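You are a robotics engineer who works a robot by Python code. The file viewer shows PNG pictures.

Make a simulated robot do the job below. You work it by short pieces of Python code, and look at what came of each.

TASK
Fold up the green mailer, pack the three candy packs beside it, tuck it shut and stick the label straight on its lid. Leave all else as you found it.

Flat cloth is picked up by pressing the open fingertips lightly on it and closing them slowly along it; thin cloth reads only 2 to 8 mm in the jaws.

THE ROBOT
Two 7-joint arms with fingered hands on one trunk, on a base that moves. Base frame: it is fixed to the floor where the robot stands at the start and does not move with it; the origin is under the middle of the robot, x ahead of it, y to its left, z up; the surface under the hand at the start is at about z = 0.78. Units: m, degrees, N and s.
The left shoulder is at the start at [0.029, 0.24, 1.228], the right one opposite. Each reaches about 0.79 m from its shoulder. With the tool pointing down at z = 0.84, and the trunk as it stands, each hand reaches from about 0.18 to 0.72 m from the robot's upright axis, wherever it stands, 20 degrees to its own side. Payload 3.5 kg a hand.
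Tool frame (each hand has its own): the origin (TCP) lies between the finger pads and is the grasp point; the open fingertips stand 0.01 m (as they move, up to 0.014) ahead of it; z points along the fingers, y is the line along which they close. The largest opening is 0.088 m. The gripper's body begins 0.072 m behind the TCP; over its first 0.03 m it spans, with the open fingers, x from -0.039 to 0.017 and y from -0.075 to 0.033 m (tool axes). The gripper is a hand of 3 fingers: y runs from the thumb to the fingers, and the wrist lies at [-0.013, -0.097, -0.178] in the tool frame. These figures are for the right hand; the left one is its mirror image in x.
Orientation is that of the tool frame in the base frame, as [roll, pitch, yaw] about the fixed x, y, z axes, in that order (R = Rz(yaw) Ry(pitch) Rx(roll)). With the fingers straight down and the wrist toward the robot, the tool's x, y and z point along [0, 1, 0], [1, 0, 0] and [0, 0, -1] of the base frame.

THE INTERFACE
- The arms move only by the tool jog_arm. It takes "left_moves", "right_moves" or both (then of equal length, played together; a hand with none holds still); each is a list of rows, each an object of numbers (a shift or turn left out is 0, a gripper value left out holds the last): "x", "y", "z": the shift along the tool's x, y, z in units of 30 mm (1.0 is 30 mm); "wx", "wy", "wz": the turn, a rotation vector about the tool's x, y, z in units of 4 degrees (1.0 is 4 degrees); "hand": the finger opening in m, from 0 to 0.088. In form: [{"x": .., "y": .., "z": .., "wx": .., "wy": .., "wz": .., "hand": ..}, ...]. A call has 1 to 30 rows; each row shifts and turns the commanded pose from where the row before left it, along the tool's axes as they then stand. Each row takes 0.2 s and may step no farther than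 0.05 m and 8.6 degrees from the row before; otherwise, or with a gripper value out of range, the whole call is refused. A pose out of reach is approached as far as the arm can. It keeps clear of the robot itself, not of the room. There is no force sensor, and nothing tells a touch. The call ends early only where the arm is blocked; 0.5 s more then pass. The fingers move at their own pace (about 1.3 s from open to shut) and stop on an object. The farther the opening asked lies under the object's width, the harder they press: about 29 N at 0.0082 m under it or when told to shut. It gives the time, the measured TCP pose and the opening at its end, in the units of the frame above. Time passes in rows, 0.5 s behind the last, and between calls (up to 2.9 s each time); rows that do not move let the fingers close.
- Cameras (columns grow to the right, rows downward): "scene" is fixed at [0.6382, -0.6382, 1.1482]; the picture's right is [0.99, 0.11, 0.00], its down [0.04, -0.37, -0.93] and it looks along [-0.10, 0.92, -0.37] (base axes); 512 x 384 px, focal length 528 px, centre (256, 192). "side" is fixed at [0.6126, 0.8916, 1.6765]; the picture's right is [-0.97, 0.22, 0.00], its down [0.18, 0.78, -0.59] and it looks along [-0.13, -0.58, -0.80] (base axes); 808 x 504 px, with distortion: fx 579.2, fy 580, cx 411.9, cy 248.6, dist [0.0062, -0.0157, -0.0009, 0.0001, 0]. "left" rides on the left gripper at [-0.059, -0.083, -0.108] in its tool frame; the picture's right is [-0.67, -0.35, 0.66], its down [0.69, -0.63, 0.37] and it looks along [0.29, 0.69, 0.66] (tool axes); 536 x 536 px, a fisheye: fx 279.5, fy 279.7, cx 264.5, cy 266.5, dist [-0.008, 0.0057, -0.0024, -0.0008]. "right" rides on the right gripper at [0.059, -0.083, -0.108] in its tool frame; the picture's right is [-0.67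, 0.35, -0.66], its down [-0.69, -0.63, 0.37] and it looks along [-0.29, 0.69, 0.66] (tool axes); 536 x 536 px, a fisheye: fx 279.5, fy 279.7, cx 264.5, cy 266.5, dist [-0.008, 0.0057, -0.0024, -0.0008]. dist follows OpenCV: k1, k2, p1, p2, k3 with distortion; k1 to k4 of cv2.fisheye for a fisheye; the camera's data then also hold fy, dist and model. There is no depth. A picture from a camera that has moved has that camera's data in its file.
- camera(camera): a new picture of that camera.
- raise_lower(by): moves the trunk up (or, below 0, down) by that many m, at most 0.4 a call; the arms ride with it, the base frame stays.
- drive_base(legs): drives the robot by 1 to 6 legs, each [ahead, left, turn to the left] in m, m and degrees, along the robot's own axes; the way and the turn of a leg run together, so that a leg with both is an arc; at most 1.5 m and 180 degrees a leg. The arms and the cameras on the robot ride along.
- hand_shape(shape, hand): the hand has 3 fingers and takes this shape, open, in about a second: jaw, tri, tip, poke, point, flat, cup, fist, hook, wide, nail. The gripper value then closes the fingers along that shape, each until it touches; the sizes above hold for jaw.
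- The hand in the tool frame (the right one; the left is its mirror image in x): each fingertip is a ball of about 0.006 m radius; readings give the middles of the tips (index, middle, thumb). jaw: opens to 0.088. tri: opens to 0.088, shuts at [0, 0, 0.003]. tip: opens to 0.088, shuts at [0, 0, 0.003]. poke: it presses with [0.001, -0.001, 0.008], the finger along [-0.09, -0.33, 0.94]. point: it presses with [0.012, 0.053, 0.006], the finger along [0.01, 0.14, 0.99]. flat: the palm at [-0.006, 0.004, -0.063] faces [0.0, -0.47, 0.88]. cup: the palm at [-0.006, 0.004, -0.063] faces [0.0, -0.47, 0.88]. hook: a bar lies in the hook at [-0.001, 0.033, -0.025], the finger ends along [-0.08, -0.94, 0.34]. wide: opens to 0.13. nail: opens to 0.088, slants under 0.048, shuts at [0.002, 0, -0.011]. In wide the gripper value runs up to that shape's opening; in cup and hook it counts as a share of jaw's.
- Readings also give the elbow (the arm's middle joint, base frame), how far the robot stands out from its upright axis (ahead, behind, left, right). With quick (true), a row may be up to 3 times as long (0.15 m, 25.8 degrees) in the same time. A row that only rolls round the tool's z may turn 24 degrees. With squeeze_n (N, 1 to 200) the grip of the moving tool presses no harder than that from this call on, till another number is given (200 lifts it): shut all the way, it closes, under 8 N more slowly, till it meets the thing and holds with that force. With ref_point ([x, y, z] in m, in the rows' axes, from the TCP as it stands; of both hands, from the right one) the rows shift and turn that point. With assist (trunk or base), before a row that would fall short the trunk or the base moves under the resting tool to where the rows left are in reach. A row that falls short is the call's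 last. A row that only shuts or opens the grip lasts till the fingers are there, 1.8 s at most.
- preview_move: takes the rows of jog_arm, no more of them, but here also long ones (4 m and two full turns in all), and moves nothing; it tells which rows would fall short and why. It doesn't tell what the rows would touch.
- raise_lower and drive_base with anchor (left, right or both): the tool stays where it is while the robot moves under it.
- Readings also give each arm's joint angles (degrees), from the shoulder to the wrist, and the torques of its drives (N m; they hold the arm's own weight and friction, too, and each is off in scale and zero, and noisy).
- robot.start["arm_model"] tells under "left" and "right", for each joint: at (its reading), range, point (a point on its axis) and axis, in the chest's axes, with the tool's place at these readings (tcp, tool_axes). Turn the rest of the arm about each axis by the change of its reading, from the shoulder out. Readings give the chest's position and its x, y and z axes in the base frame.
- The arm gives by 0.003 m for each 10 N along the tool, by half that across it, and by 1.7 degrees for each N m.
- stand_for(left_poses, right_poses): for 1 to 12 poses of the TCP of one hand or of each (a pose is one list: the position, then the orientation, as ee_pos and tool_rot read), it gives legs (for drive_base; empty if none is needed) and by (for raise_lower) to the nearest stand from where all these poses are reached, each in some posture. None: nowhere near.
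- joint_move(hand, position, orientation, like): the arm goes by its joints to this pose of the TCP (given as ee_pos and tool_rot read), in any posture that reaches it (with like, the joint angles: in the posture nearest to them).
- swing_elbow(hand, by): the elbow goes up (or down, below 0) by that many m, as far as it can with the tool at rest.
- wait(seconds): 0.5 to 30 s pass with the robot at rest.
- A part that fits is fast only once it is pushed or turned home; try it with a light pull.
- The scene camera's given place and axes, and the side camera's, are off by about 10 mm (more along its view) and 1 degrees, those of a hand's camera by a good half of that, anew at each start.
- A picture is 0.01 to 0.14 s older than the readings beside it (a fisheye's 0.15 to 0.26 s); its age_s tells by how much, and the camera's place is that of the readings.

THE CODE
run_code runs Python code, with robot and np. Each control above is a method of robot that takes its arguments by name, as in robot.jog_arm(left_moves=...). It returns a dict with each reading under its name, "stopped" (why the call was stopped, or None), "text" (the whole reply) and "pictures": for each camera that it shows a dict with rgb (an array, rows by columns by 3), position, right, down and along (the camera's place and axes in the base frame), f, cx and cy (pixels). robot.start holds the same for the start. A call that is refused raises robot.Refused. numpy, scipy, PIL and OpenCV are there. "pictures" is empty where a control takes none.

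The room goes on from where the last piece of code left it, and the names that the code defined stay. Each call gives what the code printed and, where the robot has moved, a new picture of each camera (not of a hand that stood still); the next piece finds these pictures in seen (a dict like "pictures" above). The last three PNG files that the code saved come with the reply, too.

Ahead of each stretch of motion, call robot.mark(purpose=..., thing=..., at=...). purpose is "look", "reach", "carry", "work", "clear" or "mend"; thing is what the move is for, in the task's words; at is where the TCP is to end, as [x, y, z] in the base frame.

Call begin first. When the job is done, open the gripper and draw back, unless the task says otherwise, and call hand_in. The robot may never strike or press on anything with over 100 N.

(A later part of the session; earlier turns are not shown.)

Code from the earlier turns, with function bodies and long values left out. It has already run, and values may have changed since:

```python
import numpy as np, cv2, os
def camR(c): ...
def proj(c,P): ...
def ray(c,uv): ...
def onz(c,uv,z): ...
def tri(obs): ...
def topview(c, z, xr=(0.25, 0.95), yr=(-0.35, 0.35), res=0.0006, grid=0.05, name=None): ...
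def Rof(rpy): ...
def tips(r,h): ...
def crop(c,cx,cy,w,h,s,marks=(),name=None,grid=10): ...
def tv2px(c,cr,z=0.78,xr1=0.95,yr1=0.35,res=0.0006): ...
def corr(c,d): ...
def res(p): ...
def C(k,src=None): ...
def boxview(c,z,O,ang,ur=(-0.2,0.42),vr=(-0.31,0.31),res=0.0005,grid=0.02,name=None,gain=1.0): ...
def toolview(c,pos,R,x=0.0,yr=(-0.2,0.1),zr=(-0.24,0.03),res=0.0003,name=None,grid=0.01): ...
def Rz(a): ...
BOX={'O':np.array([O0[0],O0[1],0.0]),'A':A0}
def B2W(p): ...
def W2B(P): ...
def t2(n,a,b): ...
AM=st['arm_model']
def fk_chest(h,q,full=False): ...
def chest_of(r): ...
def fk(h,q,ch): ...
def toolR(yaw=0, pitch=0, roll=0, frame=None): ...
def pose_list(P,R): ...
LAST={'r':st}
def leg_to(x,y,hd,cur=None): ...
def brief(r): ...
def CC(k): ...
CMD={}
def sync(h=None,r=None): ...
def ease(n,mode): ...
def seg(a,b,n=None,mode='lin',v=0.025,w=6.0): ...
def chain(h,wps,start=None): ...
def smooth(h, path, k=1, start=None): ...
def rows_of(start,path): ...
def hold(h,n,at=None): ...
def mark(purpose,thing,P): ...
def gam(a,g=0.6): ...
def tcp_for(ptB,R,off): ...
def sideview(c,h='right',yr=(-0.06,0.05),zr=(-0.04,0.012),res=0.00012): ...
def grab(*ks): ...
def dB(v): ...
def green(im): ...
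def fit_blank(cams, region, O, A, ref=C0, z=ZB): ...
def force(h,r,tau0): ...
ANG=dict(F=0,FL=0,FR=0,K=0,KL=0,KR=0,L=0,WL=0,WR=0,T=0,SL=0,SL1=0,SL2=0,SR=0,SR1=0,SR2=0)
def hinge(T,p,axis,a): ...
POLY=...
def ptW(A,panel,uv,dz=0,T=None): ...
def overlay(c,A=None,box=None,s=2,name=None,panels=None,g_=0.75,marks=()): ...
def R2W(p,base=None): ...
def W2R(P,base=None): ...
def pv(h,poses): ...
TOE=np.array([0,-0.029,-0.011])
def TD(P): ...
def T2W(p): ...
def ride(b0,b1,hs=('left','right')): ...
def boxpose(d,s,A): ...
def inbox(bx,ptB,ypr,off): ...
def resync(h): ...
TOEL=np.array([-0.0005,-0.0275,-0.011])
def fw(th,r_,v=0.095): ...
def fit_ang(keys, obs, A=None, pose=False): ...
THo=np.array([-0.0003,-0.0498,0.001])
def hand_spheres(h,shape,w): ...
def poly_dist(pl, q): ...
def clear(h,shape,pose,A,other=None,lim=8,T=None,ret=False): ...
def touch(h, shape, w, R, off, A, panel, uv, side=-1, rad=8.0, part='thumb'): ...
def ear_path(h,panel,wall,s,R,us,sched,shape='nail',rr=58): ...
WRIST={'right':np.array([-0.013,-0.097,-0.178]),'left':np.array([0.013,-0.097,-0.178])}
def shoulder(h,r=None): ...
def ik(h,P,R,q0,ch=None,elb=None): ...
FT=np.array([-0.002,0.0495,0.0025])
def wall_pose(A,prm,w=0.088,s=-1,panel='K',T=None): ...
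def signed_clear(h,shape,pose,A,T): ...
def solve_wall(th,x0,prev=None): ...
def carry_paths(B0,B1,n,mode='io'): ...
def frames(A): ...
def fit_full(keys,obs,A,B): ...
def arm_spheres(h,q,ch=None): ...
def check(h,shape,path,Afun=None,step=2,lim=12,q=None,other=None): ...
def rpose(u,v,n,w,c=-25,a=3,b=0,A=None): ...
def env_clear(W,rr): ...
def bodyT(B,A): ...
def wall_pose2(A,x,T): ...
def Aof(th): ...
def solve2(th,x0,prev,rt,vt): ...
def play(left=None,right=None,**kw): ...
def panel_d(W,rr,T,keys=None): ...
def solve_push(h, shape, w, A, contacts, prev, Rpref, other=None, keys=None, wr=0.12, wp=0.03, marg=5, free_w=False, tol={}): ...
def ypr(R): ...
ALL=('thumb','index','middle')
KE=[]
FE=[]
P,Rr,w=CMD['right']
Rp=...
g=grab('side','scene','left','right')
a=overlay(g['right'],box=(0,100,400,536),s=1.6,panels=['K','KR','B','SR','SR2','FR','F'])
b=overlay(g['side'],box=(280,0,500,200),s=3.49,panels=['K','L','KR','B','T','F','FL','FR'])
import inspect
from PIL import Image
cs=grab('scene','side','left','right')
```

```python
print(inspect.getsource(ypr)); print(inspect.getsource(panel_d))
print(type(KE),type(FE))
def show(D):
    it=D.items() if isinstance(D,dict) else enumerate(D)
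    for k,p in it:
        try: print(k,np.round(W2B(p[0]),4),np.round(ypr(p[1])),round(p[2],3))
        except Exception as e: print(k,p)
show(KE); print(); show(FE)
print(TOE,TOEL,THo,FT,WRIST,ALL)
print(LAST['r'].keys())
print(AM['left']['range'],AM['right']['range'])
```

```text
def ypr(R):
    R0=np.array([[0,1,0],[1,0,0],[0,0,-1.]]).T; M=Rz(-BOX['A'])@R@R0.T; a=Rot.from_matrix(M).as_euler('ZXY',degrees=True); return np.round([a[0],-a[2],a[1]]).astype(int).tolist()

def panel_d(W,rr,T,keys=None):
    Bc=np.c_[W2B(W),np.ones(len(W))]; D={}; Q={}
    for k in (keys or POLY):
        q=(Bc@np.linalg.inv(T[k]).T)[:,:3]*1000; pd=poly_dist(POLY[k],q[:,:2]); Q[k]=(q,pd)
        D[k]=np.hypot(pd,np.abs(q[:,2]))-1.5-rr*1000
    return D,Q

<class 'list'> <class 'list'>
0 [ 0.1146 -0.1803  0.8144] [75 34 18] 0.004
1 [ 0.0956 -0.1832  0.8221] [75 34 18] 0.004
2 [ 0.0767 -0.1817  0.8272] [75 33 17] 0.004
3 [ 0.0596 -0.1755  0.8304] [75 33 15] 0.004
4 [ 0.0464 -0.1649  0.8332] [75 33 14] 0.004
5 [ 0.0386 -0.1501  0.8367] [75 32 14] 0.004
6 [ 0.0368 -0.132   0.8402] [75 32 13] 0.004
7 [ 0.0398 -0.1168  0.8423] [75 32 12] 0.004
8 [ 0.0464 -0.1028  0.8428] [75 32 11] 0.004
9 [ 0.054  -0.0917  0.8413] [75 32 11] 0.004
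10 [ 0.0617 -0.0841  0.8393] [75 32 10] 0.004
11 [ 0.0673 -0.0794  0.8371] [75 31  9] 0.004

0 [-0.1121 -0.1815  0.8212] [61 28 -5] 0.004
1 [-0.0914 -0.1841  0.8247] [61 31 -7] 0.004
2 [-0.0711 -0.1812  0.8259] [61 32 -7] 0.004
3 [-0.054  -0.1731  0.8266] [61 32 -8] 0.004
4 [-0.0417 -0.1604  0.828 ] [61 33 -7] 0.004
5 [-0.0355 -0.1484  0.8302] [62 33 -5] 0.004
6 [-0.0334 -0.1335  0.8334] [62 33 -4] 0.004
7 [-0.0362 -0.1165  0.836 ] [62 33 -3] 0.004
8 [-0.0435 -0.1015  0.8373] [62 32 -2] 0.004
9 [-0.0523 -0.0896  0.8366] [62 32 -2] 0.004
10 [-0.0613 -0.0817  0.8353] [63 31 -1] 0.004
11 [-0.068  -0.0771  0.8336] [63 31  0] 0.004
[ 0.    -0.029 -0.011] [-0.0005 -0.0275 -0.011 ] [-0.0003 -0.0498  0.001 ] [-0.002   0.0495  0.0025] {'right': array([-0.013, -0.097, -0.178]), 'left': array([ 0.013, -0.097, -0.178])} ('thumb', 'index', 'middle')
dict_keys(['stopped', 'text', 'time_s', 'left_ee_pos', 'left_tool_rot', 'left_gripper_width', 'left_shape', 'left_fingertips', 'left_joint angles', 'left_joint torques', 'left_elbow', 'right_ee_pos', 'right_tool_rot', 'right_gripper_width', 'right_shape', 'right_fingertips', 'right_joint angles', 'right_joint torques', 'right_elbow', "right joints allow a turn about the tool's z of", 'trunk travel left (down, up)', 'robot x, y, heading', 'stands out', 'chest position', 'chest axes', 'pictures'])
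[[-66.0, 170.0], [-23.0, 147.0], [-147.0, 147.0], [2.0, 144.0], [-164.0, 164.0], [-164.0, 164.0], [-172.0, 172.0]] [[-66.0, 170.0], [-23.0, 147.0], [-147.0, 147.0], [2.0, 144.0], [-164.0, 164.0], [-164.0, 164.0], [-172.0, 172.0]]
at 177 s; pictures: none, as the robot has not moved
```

```python
from scipy.optimize import brentq
def ear_top(l,front=False):
    return (np.interp(l,[0,53,77],[72,69,56]) if front else np.interp(l,[0,53,77],[74,70,57]))
def thumb_pose(h,ear,A,l,yaw,pitch=None,gap=0,w=0.088,t=0.7,press=0):
    # thumb's last link lies across the top edge of the ear; pitch None: fingertips stand on the base
    fr=ear[0]=='F'; sv=1 if ear[1]=='L' else -1; su=-1 if fr else 1
    n,Cn,rr=hand_spheres(h,'jaw',w); i0=np.where(n=='thumb0')[0]; th=np.array([s.startswith('thumb') for s in n]); fi=[int(np.argmax(n==d)) for d in ('index0','middle0')]
    c=Cn[i0[0]]*(1-t)+Cn[i0[-1]]*t; T=frames(A)
    # dense thumb
    idx=np.where(th)[0]; Ct=np.vstack([np.linspace(Cn[a],Cn[b],4) for a,b in zip(idx[:-1],idx[1:])]); rt=np.concatenate([np.linspace(rr[a],rr[b],4) for a,b in zip(idx[:-1],idx[1:])])
    def at(pt):
        R=toolR(yaw,pt)
        def P_(hh): return ptW(A,ear,(su*(81+hh),sv*(122+l)),T=T)-R@c
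        def g(hh):
            q=(np.c_[W2B(P_(hh)+Ct@R.T),np.ones(len(Ct))]@np.linalg.inv(T[ear]).T)[:,:3]*1000
            return (np.hypot(poly_dist(POLY[ear],q[:,:2]),np.maximum(np.abs(q[:,2])-1.5,0))-rt*1000).min()-gap
        hh=brentq(g,ear_top(l,fr)+1,ear_top(l,fr)+60); return [P_(hh),R,w]
    if pitch is None:
        def fz(pt):
            p=at(pt); return ((p[0]+Cn[fi]@p[1].T)[:,2]-rr[fi]).min()-0.7833+press/1000
        pitch=brentq(fz,-65,-20)
    return at(pitch)
q=LAST['r']['right_joint angles']
for K_ in (46,56,66,75,80,85,88):
    A=dict(ANG,K=K_)
    p=thumb_pose('right','KR',A,45,120,None)
    q,e1,e2=ik('right',p[0],p[1],q)
    print(K_,np.round(W2B(p[0]),4),ypr(p[1]),np.round(q),round(e1,1),clear('right','jaw',p,A,('left','jaw',CMD['left']),lim=25))
```

```text
46 [ 0.0904 -0.1048  0.8279] [120, -48, 0] [  59.   18.  -45.   76.   86. -131.  -19.] 0.0 B:middle0=0 K:middle0=-3 KR:thumb0=0 table:middle0=3
56 [ 0.076  -0.1065  0.8294] [120, -50, 0] [  58.   19.  -47.   81.   88. -135.  -13.] 0.0 B:middle0=-0 K:middle0=7 KR:thumb0=0 table:middle0=3
66 [ 0.0604 -0.1064  0.8293] [120, -50, 0] [  57.   20.  -48.   85.   90. -137.   -8.] 0.0 B:middle0=0 K:middle0=21 KR:thumb0=0 table:middle0=3
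75 [ 0.0459 -0.1051  0.8281] [120, -48, 0] [  56.   21.  -48.   89.   93. -138.   -6.] 0.0 B:middle0=0 KR:thumb0=0 table:middle0=3
80 [ 0.0378 -0.1038  0.827 ] [120, -46, 0] [  55.   22.  -48.   90.   94. -137.   -6.] 0.0 B:middle0=-0 KR:thumb0=0 table:middle0=3
85 [ 0.0297 -0.1024  0.8256] [120, -44, 0] [  53.   22.  -47.   92.   95. -136.   -6.] 0.0 B:middle0=-0 L:flange=25 KR:thumb0=-0 table:middle0=3 other:middle2/middle1=30
88 [ 0.0249 -0.1015  0.8246] [120, -42, 0] [  53.   23.  -47.   93.   96. -136.   -6.] 0.0 B:middle0=-0 L:wrist=18 T:wrist=18 KR:thumb0=-0 table:middle0=3 other:middle2/middle1=30
at 177 s; pictures: none, as the robot has not moved
```

```python
pre=thumb_pose('right','KR',dict(ANG,K=46),45,115,-36,gap=14)
sw=[thumb_pose('right','KR',dict(ANG,K=k),45,115,pt,gap=g) for k,pt,g in ((46,-37,4),(50,-38,0),(56,-40,0),(62,-43,0),(67,-46,0))]
land=thumb_pose('right','KR',dict(ANG,K=71),45,115,None)
prs=[land[0]+[0,0,-0.004],land[1],land[2]]
up=[B2W([0.055,-0.185,0.935]),toolR(105,-18),0.07]
ov=[pre[0]+dB([-0.008,0,0.045]) if False else B2W(W2B(pre[0])+[-0.006,-0.004,0.05]),pre[1],0.088]
pa=chain('right',[(B2W([0.02,-0.265,0.89]),toolR(96,3),0.035,dict(n=3)),(up[0],up[1],up[2],dict(n=3)),(ov[0],ov[1],ov[2],dict(n=3)),(pre[0],pre[1],pre[2],dict(n=3,mode='lin'))])
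pa=smooth('right',pa,1)
pb=sw+[land]+[prs]
Ks=[46]*len(pa)+[46,50,56,62,67,71,71]
check('right','jaw',pa+pb,lambda i:dict(ANG,K=Ks[i]),step=1,other=('left','jaw',CMD['left']))
print(np.round(W2B(land[0]),4),ypr(land[1]))
```

```text
0 [22, 50, -6, 90, 134, -105, -43]   
1 [27, 52, -10, 93, 132, -106, -37]   
2 [33, 53, -15, 96, 130, -108, -31]   
3 [41, 53, -21, 97, 127, -111, -24]   
4 [49, 50, -28, 97, 125, -115, -17]   
5 [57, 47, -35, 95, 123, -119, -13]   
6 [62, 41, -40, 91, 119, -122, -11]   
7 [66, 35, -45, 86, 114, -124, -12]   
8 [68, 29, -48, 80, 109, -125, -13]   
9 [68, 26, -48, 77, 105, -123, -16]   
10 [66, 25, -48, 75, 101, -121, -19]   
11 [65, 24, -48, 72, 98, -119, -21]  K:middle0=7 
12 [64, 24, -49, 74, 97, -119, -20]  K:middle0=6 KR:thumb0=4 
13 [63, 24, -50, 77, 97, -119, -18]  K:middle0=9 KR:thumb0=0 
14 [63, 25, -52, 80, 97, -121, -14]  B:middle0=11 KR:thumb0=0 
15 [63, 25, -54, 82, 97, -123, -10]  B:middle0=8 KR:thumb0=0 table:middle0=11 
16 [63, 25, -57, 84, 96, -125, -7]  B:middle0=4 KR:thumb0=0 table:middle0=7 
17 [64, 25, -59, 85, 96, -126, -4]  B:middle0=0 KR:thumb0=0 table:middle0=3 
18 [63, 25, -59, 84, 95, -126, -4]  B:middle0=-4 KR:thumb0=-3 table:middle0=-1 
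18 [63, 25, -59, 84, 95, -126, -4]  B:middle0=-4 KR:thumb0=-3 table:middle0=-1 
[ 0.0542 -0.1049  0.8288] [115, -49, 0]
at 177 s; pictures: none, as the robot has not moved
```

```python
mark('reach','back wall of the green mailer',pre[0])
r=play(right=pa,quiet=True); tauR0=r['right_joint torques']
mark('work','back wall of the green mailer',prs[0])
r=play(right=pb+[prs])
print(force('right',r,tauR0))
ANG['K']=71
cs=grab('scene','side','left','right')
overlay(cs['scene'],s=2,name='a.png')
overlay(cs['side'],s=3,name='b.png',box=(280,0,560,240))
Image.fromarray(np.hstack([gam(cs['left']['rgb'],0.75),gam(cs['right']['rgb'],0.75)])).save('c.png')
```

```text
t 182.4 stopped None base [-0.0577, -0.2051, 12.7]
  left B [0.0056 0.0427 0.7903] [179.0, -0.1, 10.2] w 0.0791 jaw q [62.0, 42.0, -71.4, 92.1, 105.6, -54.1, -27.7] elb [-0.1426  0.3715  1.04  ]
  right B [ 0.0529 -0.1026  0.8266] [-131.1, 0.1, -145.1] w 0.081 jaw q [64.0, 25.4, -59.9, 85.3, 96.0, -125.3, -3.4] elb [-0.0934 -0.2886  1.022 ]
  err right [-1.4  2.3  1.8] [-0.3  0.   0.1] tipsB [[0.0363, -0.0789, 0.7894], [0.0486, -0.0722, 0.7882], [0.0658, -0.1345, 0.8649]]
[-0.2193  2.5719 12.5166]
at 184 s; pictures: scene, right, side, a.png, b.png, c.png
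```

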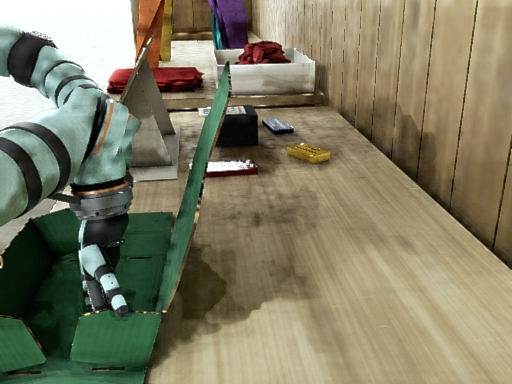

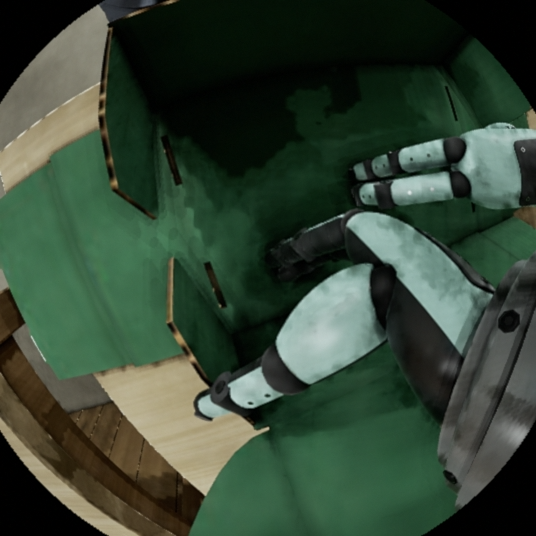

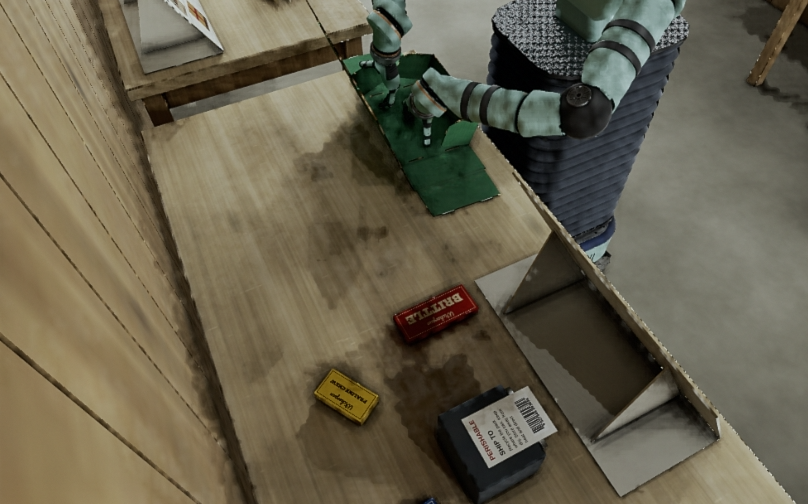

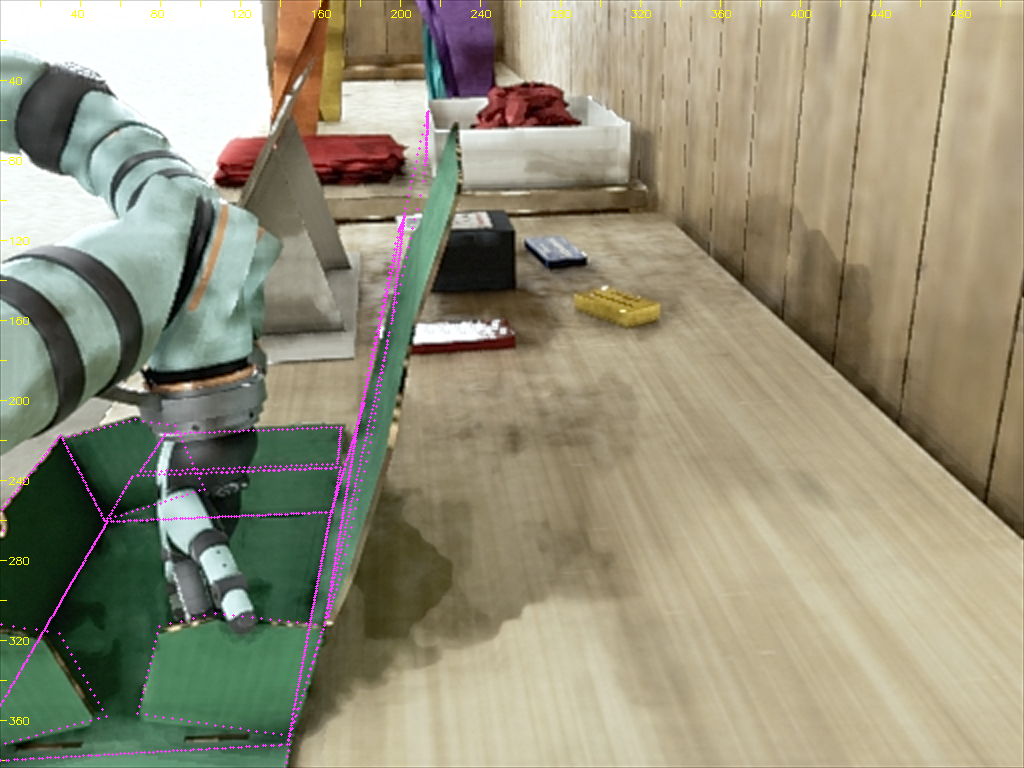

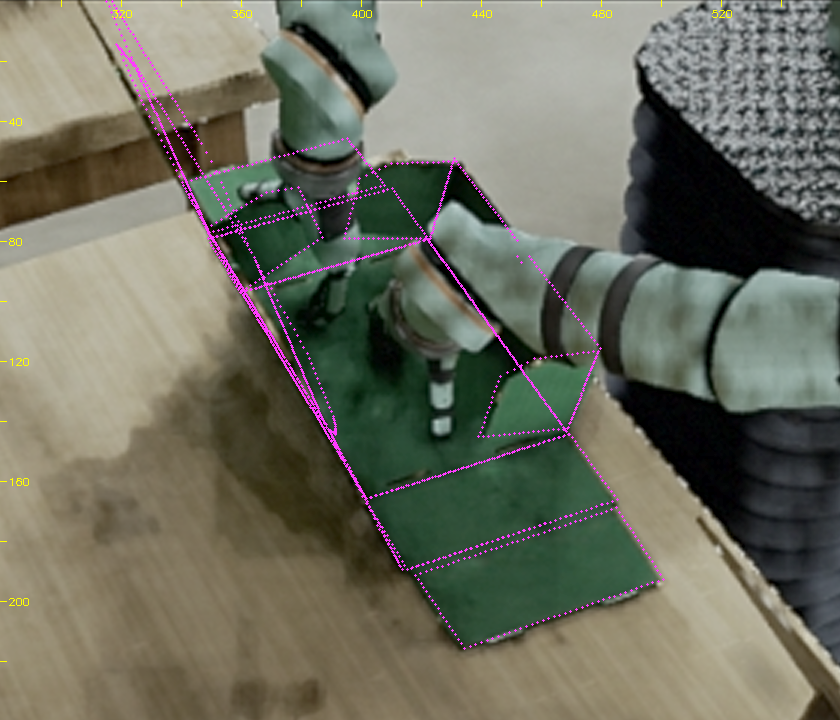

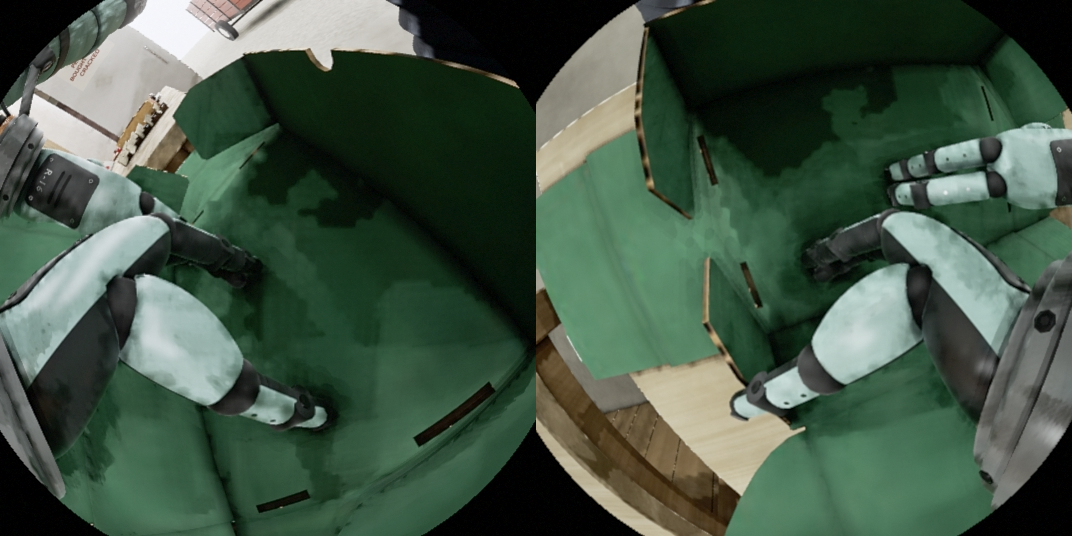

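```python
c=cs['scene']
obs=[(c,'KR',(138,-199),(79.5,314.5)),(c,'KR',(84,-199),(71.5,360)),(c,'K',(157,-122),(165,312.5)),(c,'T',(385,92),(228.5,62)),(c,'FR',(-137,-199),(37.5,336)),(c,'FR',(-84,-199),(46,361.5))]
A=fit_ang(['K','KR','L','F','FR'],obs)
overlay(c,A,box=(0,200,260,384),s=4,name='a.png')
overlay(cs['right'],A,s=2,name='b.png',panels=['B','F','FR','KR','K','SR','SR1','SR2','WR','FL'])
overlay(cs['left'],A,s=2,name='c.png',panels=['B','F','FR','KR','K','SL','FL'])
```

```text
{'K': np.float64(69.2), 'KR': np.float64(80.0), 'L': np.float64(1.4), 'F': np.float64(80.2), 'FR': np.float64(80.5)} [ 1.5  0.8 -3.4 -1.  -0.5 -1.2  0.7 -2.2 -3.3 -8.2  6.2  9.2]
at 184 s; pictures: a.png, b.png, c.png
```

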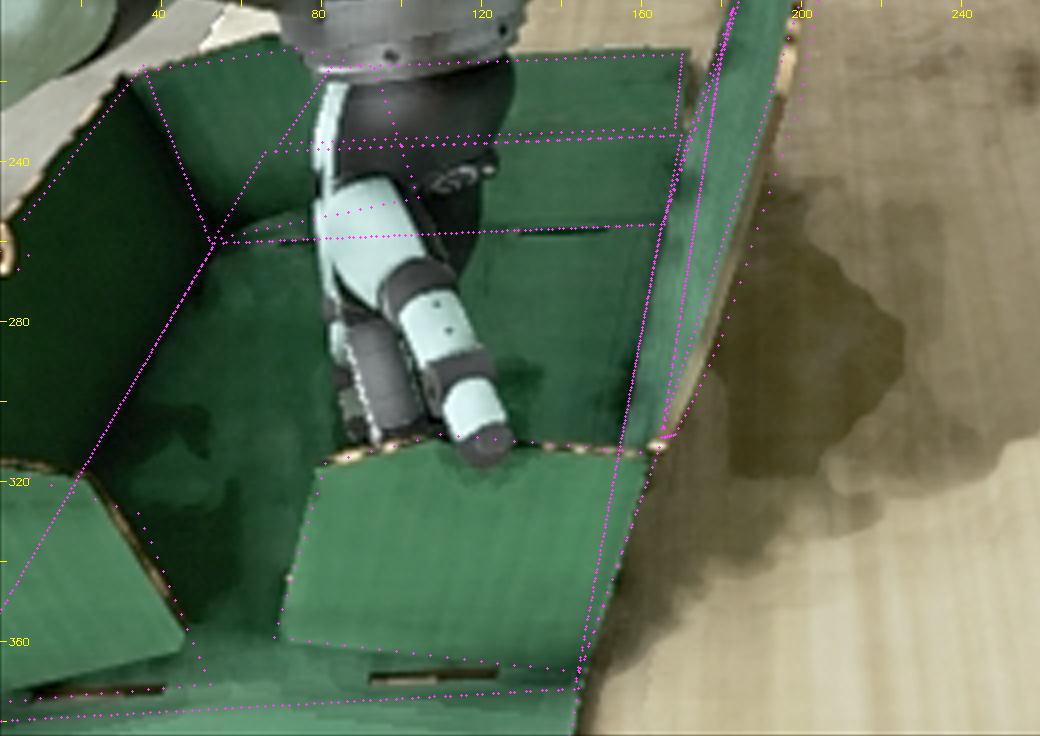

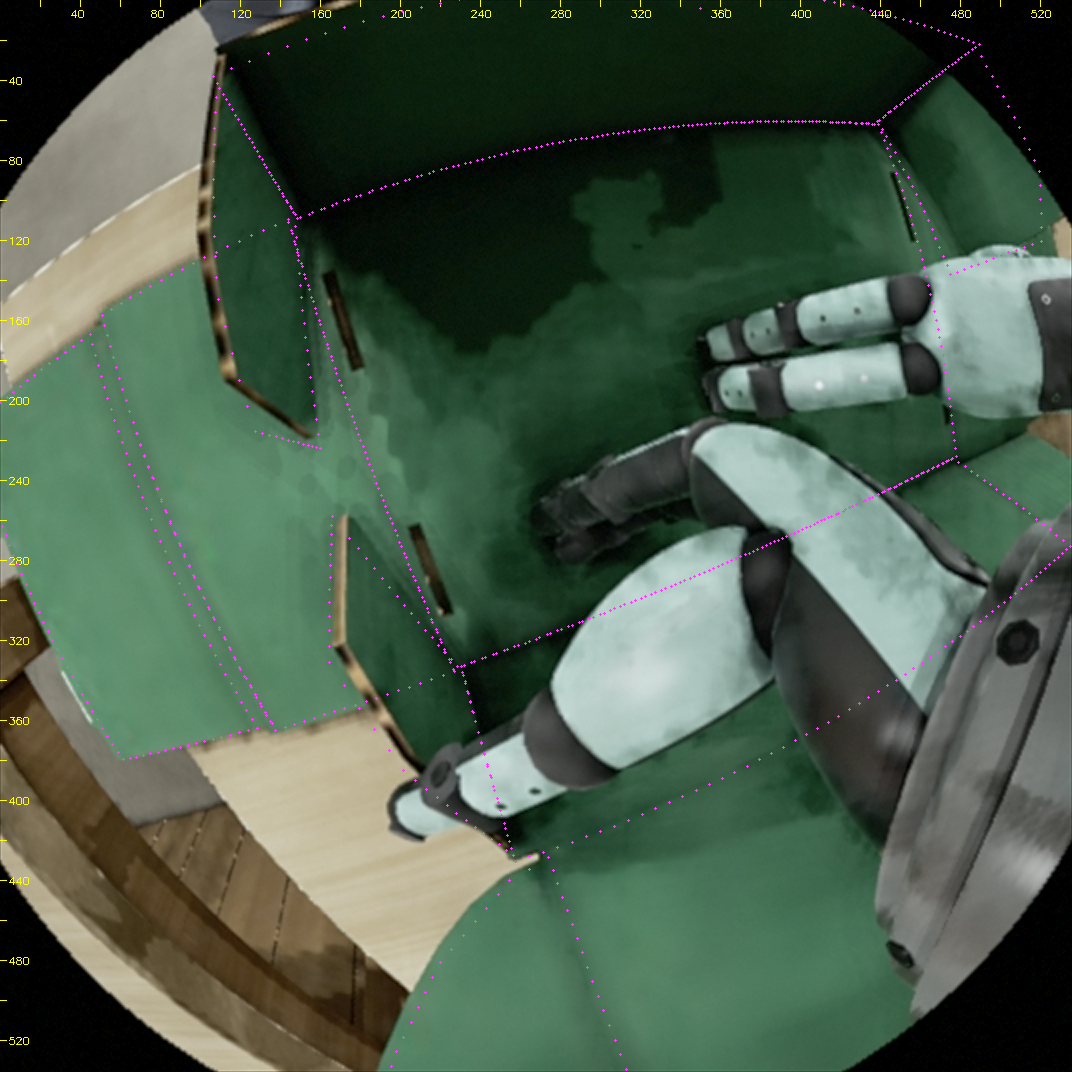

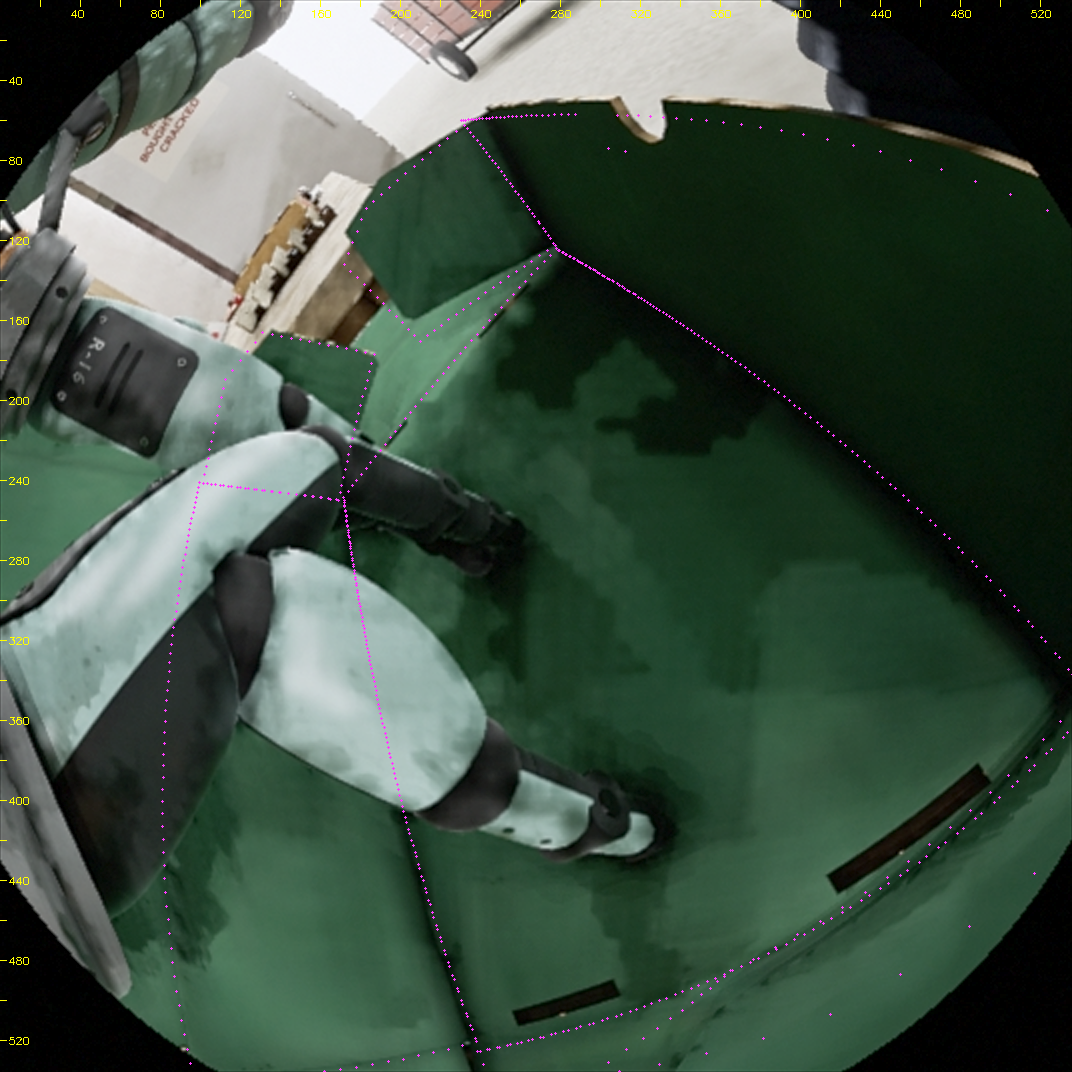

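```python
cl,cr=cs['left'],cs['right']
obs=[(c,'KR',(138,-199),(79,316)),(c,'KR',(84,-199),(72,360)),(c,'K',(157,-122),(165,312.5)),(c,'T',(385,92),(228.5,62)),(c,'FR',(-137,-199),(21.5,317.5)),(c,'FR',(-84,-199),(46,361.5)),
(cr,'FR',(-137,-199),(114,189)),(cr,'FR',(-84,-199),(155,219)),(cr,'F',(-155.5,-122),(110,23)),(cr,'KR',(138,-199),(171,322)),(cr,'KR',(84,-199),(173,257)),
(cl,'F',(-155.5,-122),(244,56)),(cl,'FR',(-137,-199),(173,116)),(cl,'FR',(-84,-199),(205,159)),(cl,'KR',(138,-199),(136,166)),(cl,'KR',(84,-199),(187,176))]
A,Bf=fit_full(['K','KR','L','F','FR'],obs,ANG,BOX)
A=fit_ang(['K','KR','L','F','FR'],obs)
ANG.update(A)
def mirror(p):
    M=Rz(BOX['A'])@np.diag([1,-1,1.])@Rz(-BOX['A']); b=W2B(p[0]); return [B2W([b[0],-b[1],b[2]]),M@p[1]@np.diag([-1,1,1.]),p[2]]
EA=[0,18,36,54,72,90,105,120,133,144,152,158]
KLp=[]; prev=mirror(KE[0]); oth=('right','jaw',CMD['right'])
for i,e in enumerate(EA):
    A=dict(ANG,KL=e)
    p=solve_push('left','jaw',0.004,A,[(ALL,'KL',(81+47,122+60),-1)],prev,mirror(KE[i])[1],other=oth,keys=['KL','K','L','WL','FL','SL','B'])
    KLp.append(p); prev=p
    print(e,np.round(W2B(p[0]),4),ypr(p[1]),np.round(W2B(mirror(KE[i])[0]),4),clear('left','jaw',p,A,oth,lim=12))
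```

```text
{'K': 70.814, 'KR': 81.277, 'L': -0.157, 'F': 71.185, 'FR': 80.005} [ 0.3349 -0.1885  0.    ] 9.5 [ 1.  -1.3 -3.1 -1.6 -1.8 -2.2  1.  -2.9 -0.2  2.1  1.8 -0.6 -1.2 -0.9  0.7  1.2  0.4 -0.2 -1.   0.7 -1.6 -2.9 -1.6 -2.8 -2.   0.3 -2.5  2.8 -3.
  0.2  1.8  2.7]
{'K': np.float64(70.3), 'KR': np.float64(82.5), 'L': np.float64(-0.1), 'F': np.float64(71.4), 'FR': np.float64(81.4)} [ 0.7 -1.8 -3.9 -2.2 -2.  -1.6  0.8 -2.2 -0.3  2.1  1.5 -0.5 -1.2 -1.3  0.8  0.6 -5.1  1.3 -1.   0.7 -2.2 -3.8 -2.1 -3.3 -1.8  0.2 -2.1  2.7 -3.4
 -0.2  1.7  1.8]
0 [0.1088 0.1853 0.8227] [-75, 34, -19] [0.1146 0.1803 0.8144] KL:index1=0
18 [0.0911 0.187  0.829 ] [-75, 34, -19] [0.0956 0.1832 0.8221] KL:index0=-0
36 [0.0737 0.1829 0.8352] [-75, 34, -19] [0.0767 0.1817 0.8272] KL:index0=-0
54 [0.0578 0.1729 0.8409] [-75, 34, -19] [0.0596 0.1755 0.8304] KL:index0=0
72 [0.0455 0.1575 0.8453] [-75, 33, -18] [0.0464 0.1649 0.8332] KL:index0=0
90 [0.0385 0.1383 0.8478] [-75, 33, -18] [0.0386 0.1501 0.8367] KL:index0=0
105 [0.0374 0.1217 0.8482] [-75, 33, -18] [0.0368 0.132  0.8402] KL:middle0=0
120 [0.0393 0.1077 0.8475] [-75, 33, -17] [0.0398 0.1168 0.8423] KL:middle0=-0
133 [0.0436 0.0957 0.846 ] [-75, 33, -17] [0.0464 0.1028 0.8428] KL:middle0=-0
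144 [0.0493 0.0863 0.8439] [-75, 33, -17] [0.054  0.0917 0.8413] KL:middle0=-0
152 [0.0547 0.08   0.842 ] [-75, 33, -16] [0.0617 0.0841 0.8393] KL:middle0=-0
158 [0.0593 0.0758 0.8404] [-75, 33, -16] [0.0673 0.0794 0.8371] KL:middle0=-0
at 184 s; pictures: none, as the robot has not moved
```

```python
ANG['FL']=84
R0_=KLp[0][1]
pa=chain('left',[(B2W([0.012,0.055,0.815]),toolR(-88,2),0.06,dict(n=2)),(B2W([0.022,0.10,0.885]),toolR(-84,12,-5),0.02,dict(n=3)),(B2W([0.045,0.185,0.875]),toolR(-79,25,-12),0.004,dict(n=3)),
  (B2W([0.085,0.228,0.835]),R0_,0.004,dict(n=2)),(B2W([0.118,0.222,0.819]),R0_,0.004,dict(n=2)),(B2W([0.119,0.192,0.819]),R0_,0.004,dict(n=2))])
pa=smooth('left',pa,1)
pb=KLp+[KLp[-1]]
check('left','jaw',pa+pb,lambda i:dict(ANG,KL=(-3 if i<len(pa) else (EA+[158])[i-len(pa)])),step=1,other=('right','jaw',CMD['right']))
```

```text
0 [62, 43, -71, 93, 107, -54, -28]  B:thumb0=8 table:thumb0=11 
1 [63, 46, -69, 94, 110, -55, -28]   
2 [62, 49, -66, 96, 115, -56, -30]   
3 [61, 53, -63, 96, 121, -57, -32]   
4 [59, 55, -59, 96, 128, -59, -35]   
5 [55, 57, -55, 93, 136, -61, -41]   
6 [51, 58, -51, 87, 144, -65, -47]   
7 [48, 57, -47, 80, 152, -70, -51]   
8 [46, 53, -45, 68, 159, -77, -55]    ARM-sign=6
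9 [47, 47, -41, 55, 162, -85, -55]    sign:wrist=8 ARM-sign=-3
10 [50, 41, -38, 42, 162, -93, -56]  KL:index0=11  ARM-sign=1
11 [54, 36, -38, 32, 162, -96, -57]  KL:index0=9  ARM-sign=13
12 [55, 35, -38, 31, 161, -95, -57]  KL:index0=8 
13 [54, 35, -38, 35, 160, -92, -57]  KL:index0=8 
14 [51, 38, -38, 44, 158, -87, -56]  KL:index1=0 
15 [47, 42, -38, 54, 157, -82, -54]  KL:index0=-0 
16 [43, 45, -38, 63, 155, -78, -53]  KL:index0=-0 
17 [40, 47, -38, 71, 153, -73, -52]  KL:index0=0 
18 [39, 48, -38, 77, 150, -68, -50]  KL:index0=0 
19 [38, 48, -39, 81, 146, -64, -49]  KL:index0=0 
20 [39, 47, -40, 83, 144, -61, -49]  KL:middle0=0 
21 [40, 46, -41, 83, 142, -59, -48]  KL:middle0=-0 
22 [41, 44, -42, 83, 141, -58, -48]  KL:middle0=-0 
23 [42, 43, -42, 81, 140, -58, -48]  KL:middle0=-0 
24 [43, 41, -43, 80, 139, -57, -49]  KL:middle0=-0 
25 [43, 40, -43, 78, 139, -57, -49]  KL:middle0=-0 
26 [43, 40, -43, 78, 139, -57, -49]  KL:middle0=-0 
26 [43, 40, -43, 78, 139, -57, -49]  KL:middle0=-0
at 184 s; pictures: none, as the robot has not moved
```

```python
KLp=[]; prev=[KLp0[0] if False else B2W([0.108,0.187,0.822]),toolR(-70,20,-14),0.004]
for i,e in enumerate(EA):
    A=dict(ANG,KL=e); Rp=toolR(-70,20+10*min(1,e/90),-14)
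    p=solve_push('left','jaw',0.004,A,[(ALL,'KL',(81+44,122+63-3*min(1,e/90)),-1)],prev,Rp,other=oth,keys=['KL','K','L','WL','FL','SL','B'],wp=0.15)
    KLp.append(p); prev=p
    print(e,np.round(W2B(p[0]),4),ypr(p[1]),clear('left','jaw',p,A,oth,lim=12))
R0_=KLp[0][1]
pa=chain('left',[(B2W([0.012,0.055,0.815]),toolR(-88,2),0.06,dict(n=2)),(B2W([0.022,0.11,0.885]),toolR(-82,7,-4),0.02,dict(n=3)),(B2W([0.055,0.19,0.878]),toolR(-74,13,-9),0.004,dict(n=3)),
  (B2W([0.10,0.213,0.858]),toolR(-70,17,-13),0.004,dict(n=2)),(B2W([0.122,0.207,0.832]),R0_,0.004,dict(n=2)),(B2W(W2B(KLp[0][0])+[0.009,0.003,-0.003]),R0_,0.004,dict(n=1))])
pa=smooth('left',pa,1)
pb=KLp+[KLp[-1]]
check('left','jaw',pa+pb,lambda i:dict(ANG,KL=(-3 if i<len(pa) else (EA+[158])[i-len(pa)])),step=1,other=('right','jaw',CMD['right']),lim=15)
```

```text
0 [0.1078 0.188  0.8207] [-70, 20, -14] KL:index1=0
18 [0.0912 0.1894 0.8264] [-70, 21, -15] KL:index1=-0
36 [0.074  0.1858 0.8325] [-70, 23, -15] KL:index1=-0
54 [0.0574 0.1758 0.8383] [-70, 25, -15] KL:index1=0
72 [0.0443 0.1593 0.8428] [-70, 27, -14] KL:index0=-0
90 [0.0373 0.1393 0.8452] [-70, 29, -14] KL:index0=0
105 [0.0361 0.1218 0.8456] [-70, 30, -14] KL:middle1=0
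120 [0.038  0.1075 0.8448] [-70, 30, -14] KL:middle1=-0
133 [0.0424 0.0954 0.8433] [-70, 30, -14] KL:middle1=-0
144 [0.0482 0.0859 0.8412] [-70, 30, -14] KL:middle1=0
152 [0.0535 0.0797 0.8393] [-70, 30, -14] KL:middle0=-0
158 [0.0581 0.0755 0.8377] [-70, 30, -14] KL:middle0=-0
0 [62, 43, -71, 93, 107, -54, -28]  B:thumb0=8 table:thumb0=11 
1 [63, 46, -69, 95, 109, -55, -27]   
2 [63, 50, -67, 96, 113, -56, -27]   
3 [63, 54, -65, 98, 118, -57, -28]   
4 [62, 57, -63, 98, 123, -58, -29]   
5 [60, 59, -60, 96, 129, -59, -33]   
6 [57, 61, -57, 91, 134, -61, -37]   
7 [55, 60, -55, 86, 139, -64, -40]   
8 [55, 58, -53, 77, 143, -67, -44]   
9 [55, 54, -52, 68, 147, -71, -46]    ARM-sign=25
10 [56, 49, -51, 60, 150, -74, -49]  KL:index0=6  ARM-sign=23
11 [56, 46, -51, 54, 151, -75, -52]  KL:index0=5 
12 [55, 44, -51, 53, 150, -74, -53]  KL:thumb0=6 
13 [54, 46, -51, 58, 149, -71, -52]  KL:index1=0 WL:index2=14 
14 [51, 49, -50, 66, 148, -68, -51]  KL:index1=-0 
15 [48, 52, -49, 73, 148, -64, -51]  KL:index1=-0 
16 [44, 54, -48, 79, 147, -60, -51]  KL:index1=0 
17 [42, 55, -47, 85, 145, -55, -52]  KL:index0=-0 
18 [41, 55, -47, 88, 143, -50, -52]  KL:index0=0 
19 [42, 53, -48, 90, 141, -48, -51]  KL:middle1=0 
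20 [42, 52, -49, 90, 139, -46, -51]  KL:middle1=-0 
21 [44, 50, -50, 89, 138, -45, -50]  KL:middle1=-0 
22 [45, 48, -51, 87, 137, -44, -50]  KL:middle1=0 
23 [46, 47, -52, 86, 137, -44, -50]  KL:middle0=-0 
24 [46, 46, -52, 84, 137, -44, -50]  KL:middle0=-0 
25 [46, 46, -52, 84, 137, -44, -50]  KL:middle0=-0 
25 [46, 46, -52, 84, 137, -44, -50]  KL:middle0=-0
at 184 s; pictures: none, as the robot has not moved
```

```python
pa=chain('left',[(B2W([0.012,0.055,0.815]),toolR(-88,2),0.06,dict(n=2)),(B2W([0.022,0.11,0.885]),toolR(-82,7,-4),0.02,dict(n=3)),(B2W([0.055,0.19,0.88]),toolR(-74,13,-9),0.004,dict(n=3)),
  (B2W([0.103,0.216,0.862]),toolR(-70,17,-13),0.004,dict(n=2)),(B2W([0.127,0.209,0.835]),R0_,0.004,dict(n=2)),(B2W(W2B(KLp[0][0])+[0.012,0.003,-0.002]),R0_,0.004,dict(n=1))])
pa=smooth('left',pa,1)
mark('reach','left back ear of the green mailer',pa[-1][0])
r=play(left=pa,quiet=True); tauL0=r['left_joint torques']
pb=KLp[:-1]
mark('work','left back ear of the green mailer',pb[-1][0])
r=play(left=pb)
print(force('left',r,tauL0),force('right',r,tauR0))
cs=grab('scene','side','left','right'); A=dict(ANG,KL=152)
overlay(cs['scene'],A,s=2,name='a.png')
overlay(cs['side'],A,s=3,name='b.png',box=(280,0,560,240))
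Image.fromarray(np.hstack([overlay(cs['left'],A,s=1,panels=['KL','K']),overlay(cs['right'],A,s=1,panels=['KL','K','KR'])])).save('c.png')
```

```text
t 190.5 stopped None base [-0.0577, -0.2051, 12.7]
  left B [0.0561 0.0808 0.8386] [150.1, 14.3, 30.2] w 0.0032 jaw q [40.6, 42.5, -41.5, 85.6, 127.8, -51.5, -41.8] elb [-0.2192  0.3954  0.9769]
  right B [ 0.0541 -0.1022  0.8279] [-131.2, 0.2, -144.8] w 0.0873 jaw q [64.2, 25.7, -59.7, 86.0, 96.3, -125.5, -3.2] elb [-0.0939 -0.2903  1.0173]
  err left [ 2.5  1.1 -0.7] [ 0.1 -0.2 -0.3] tipsB [[0.0551, 0.0708, 0.8407], [0.0688, 0.0757, 0.8367], [0.0532, 0.0861, 0.833]]
[-1.1722  3.4551  1.9983] [-0.5829 -0.4403 19.2197]
at 191 s; pictures: scene, left, side, a.png, b.png, c.png
```

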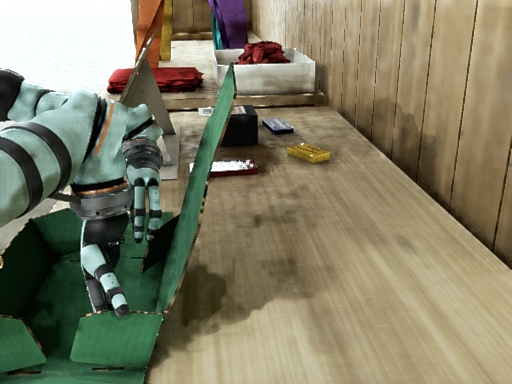

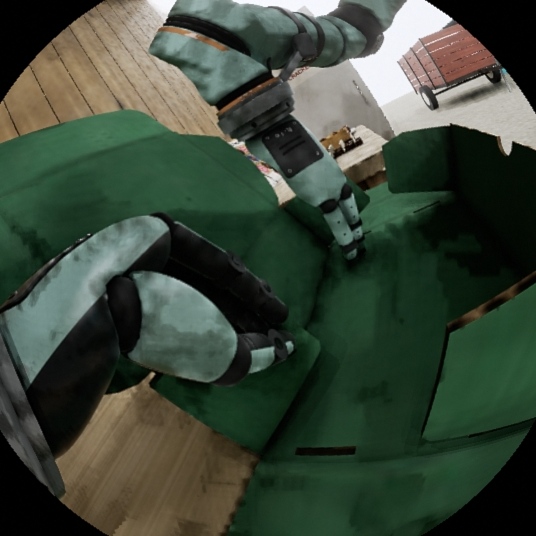

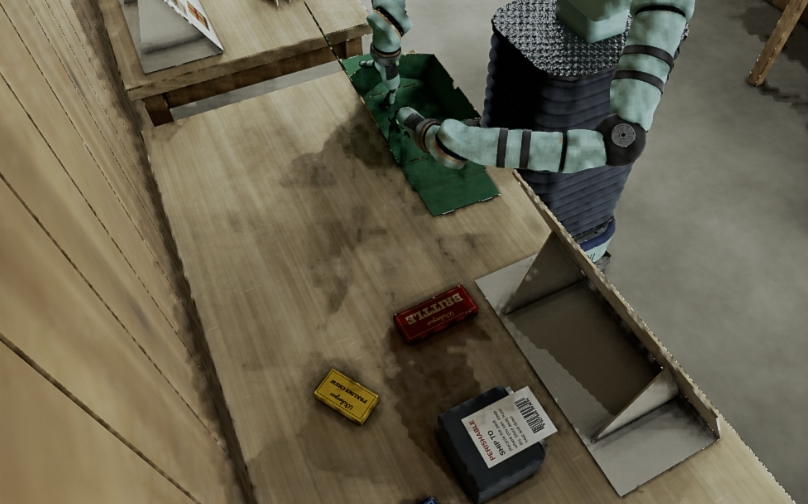

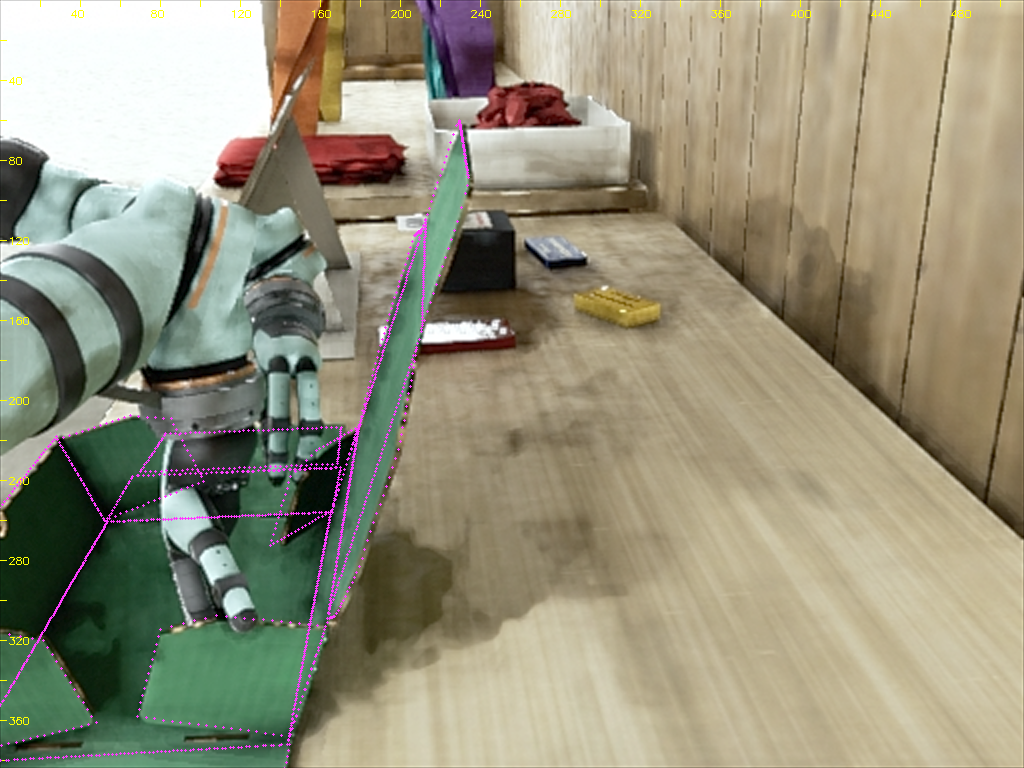

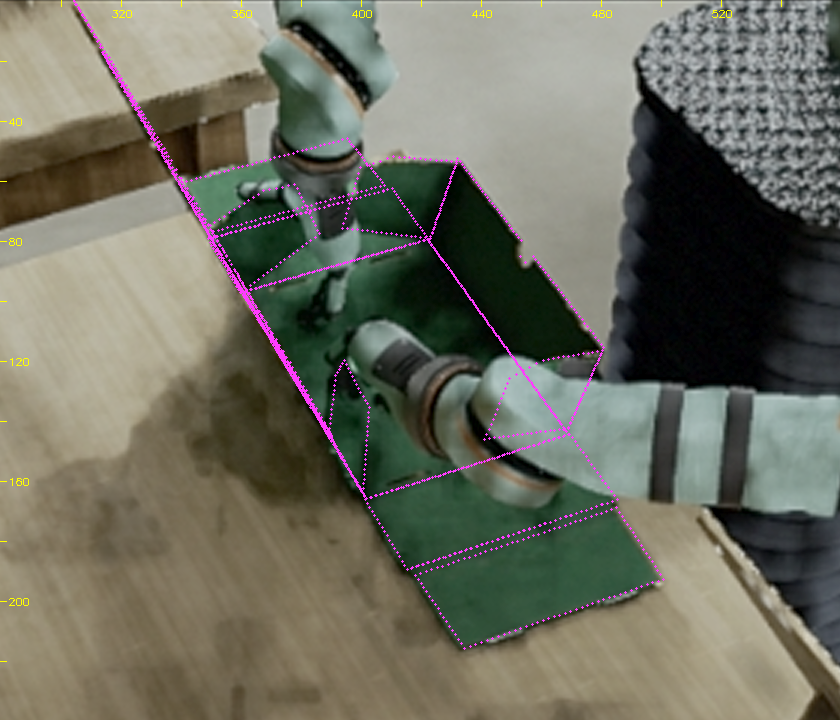

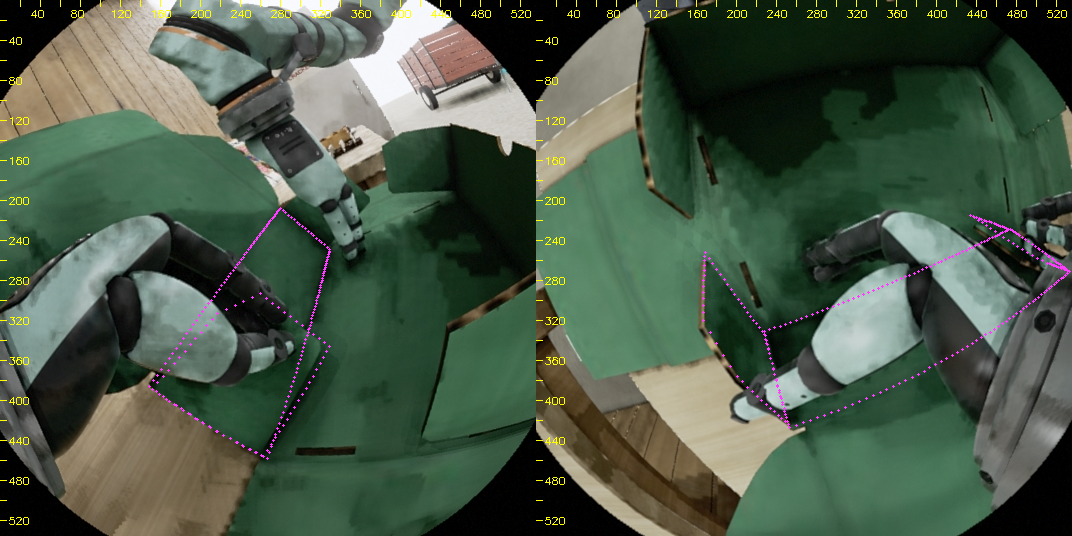

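```python
cl,cr,c=cs['left'],cs['right'],cs['scene']
crop(cl,290,340,120,120,6,name='a.png'); Image.fromarray(gam(crop(c,160,240,80,90,8),0.6)).save('b.png')
prev=KLp[-2]; more=[]
for e in (160,166,171,175):
    A=dict(ANG,KL=e,K=69.5)
    p=solve_push('left','jaw',0.004,A,[(ALL,'KL',(81+44,122+60),-1)],prev,toolR(-70,30,-14),other=oth,keys=['KL','K','L','WL','FL','SL','B'],wp=0.15,tol={'K':2})
    more.append(p); prev=p
    print(e,np.round(W2B(p[0]),4),ypr(p[1]),clear('left','jaw',p,A,oth,lim=15))
r=LAST['r']; pm=[np.array(r['left_ee_pos']),Rof(r['left_tool_rot']),0.0032]
for e in (152,155,158,161): print(e,clear('left','jaw',pm,dict(ANG,KL=e,K=69.5),lim=5))
```

```text
160 [0.0607 0.0742 0.8373] [-70, 30, -14] KL:middle0=0
166 [0.0658 0.0707 0.8353] [-70, 30, -14] K:middle0=14 L:middle1=15 KL:middle0=0
171 [0.0704 0.0682 0.8336] [-70, 30, -14] K:middle0=10 L:middle1=10 KL:middle0=0
175 [0.0743 0.0666 0.8322] [-70, 30, -14] K:middle0=5 L:middle1=5 KL:middle0=0
152 KL:middle1=-1
155 KL:middle1=2
158 KL:middle1=5
161
at 191 s; pictures: a.png, b.png
```

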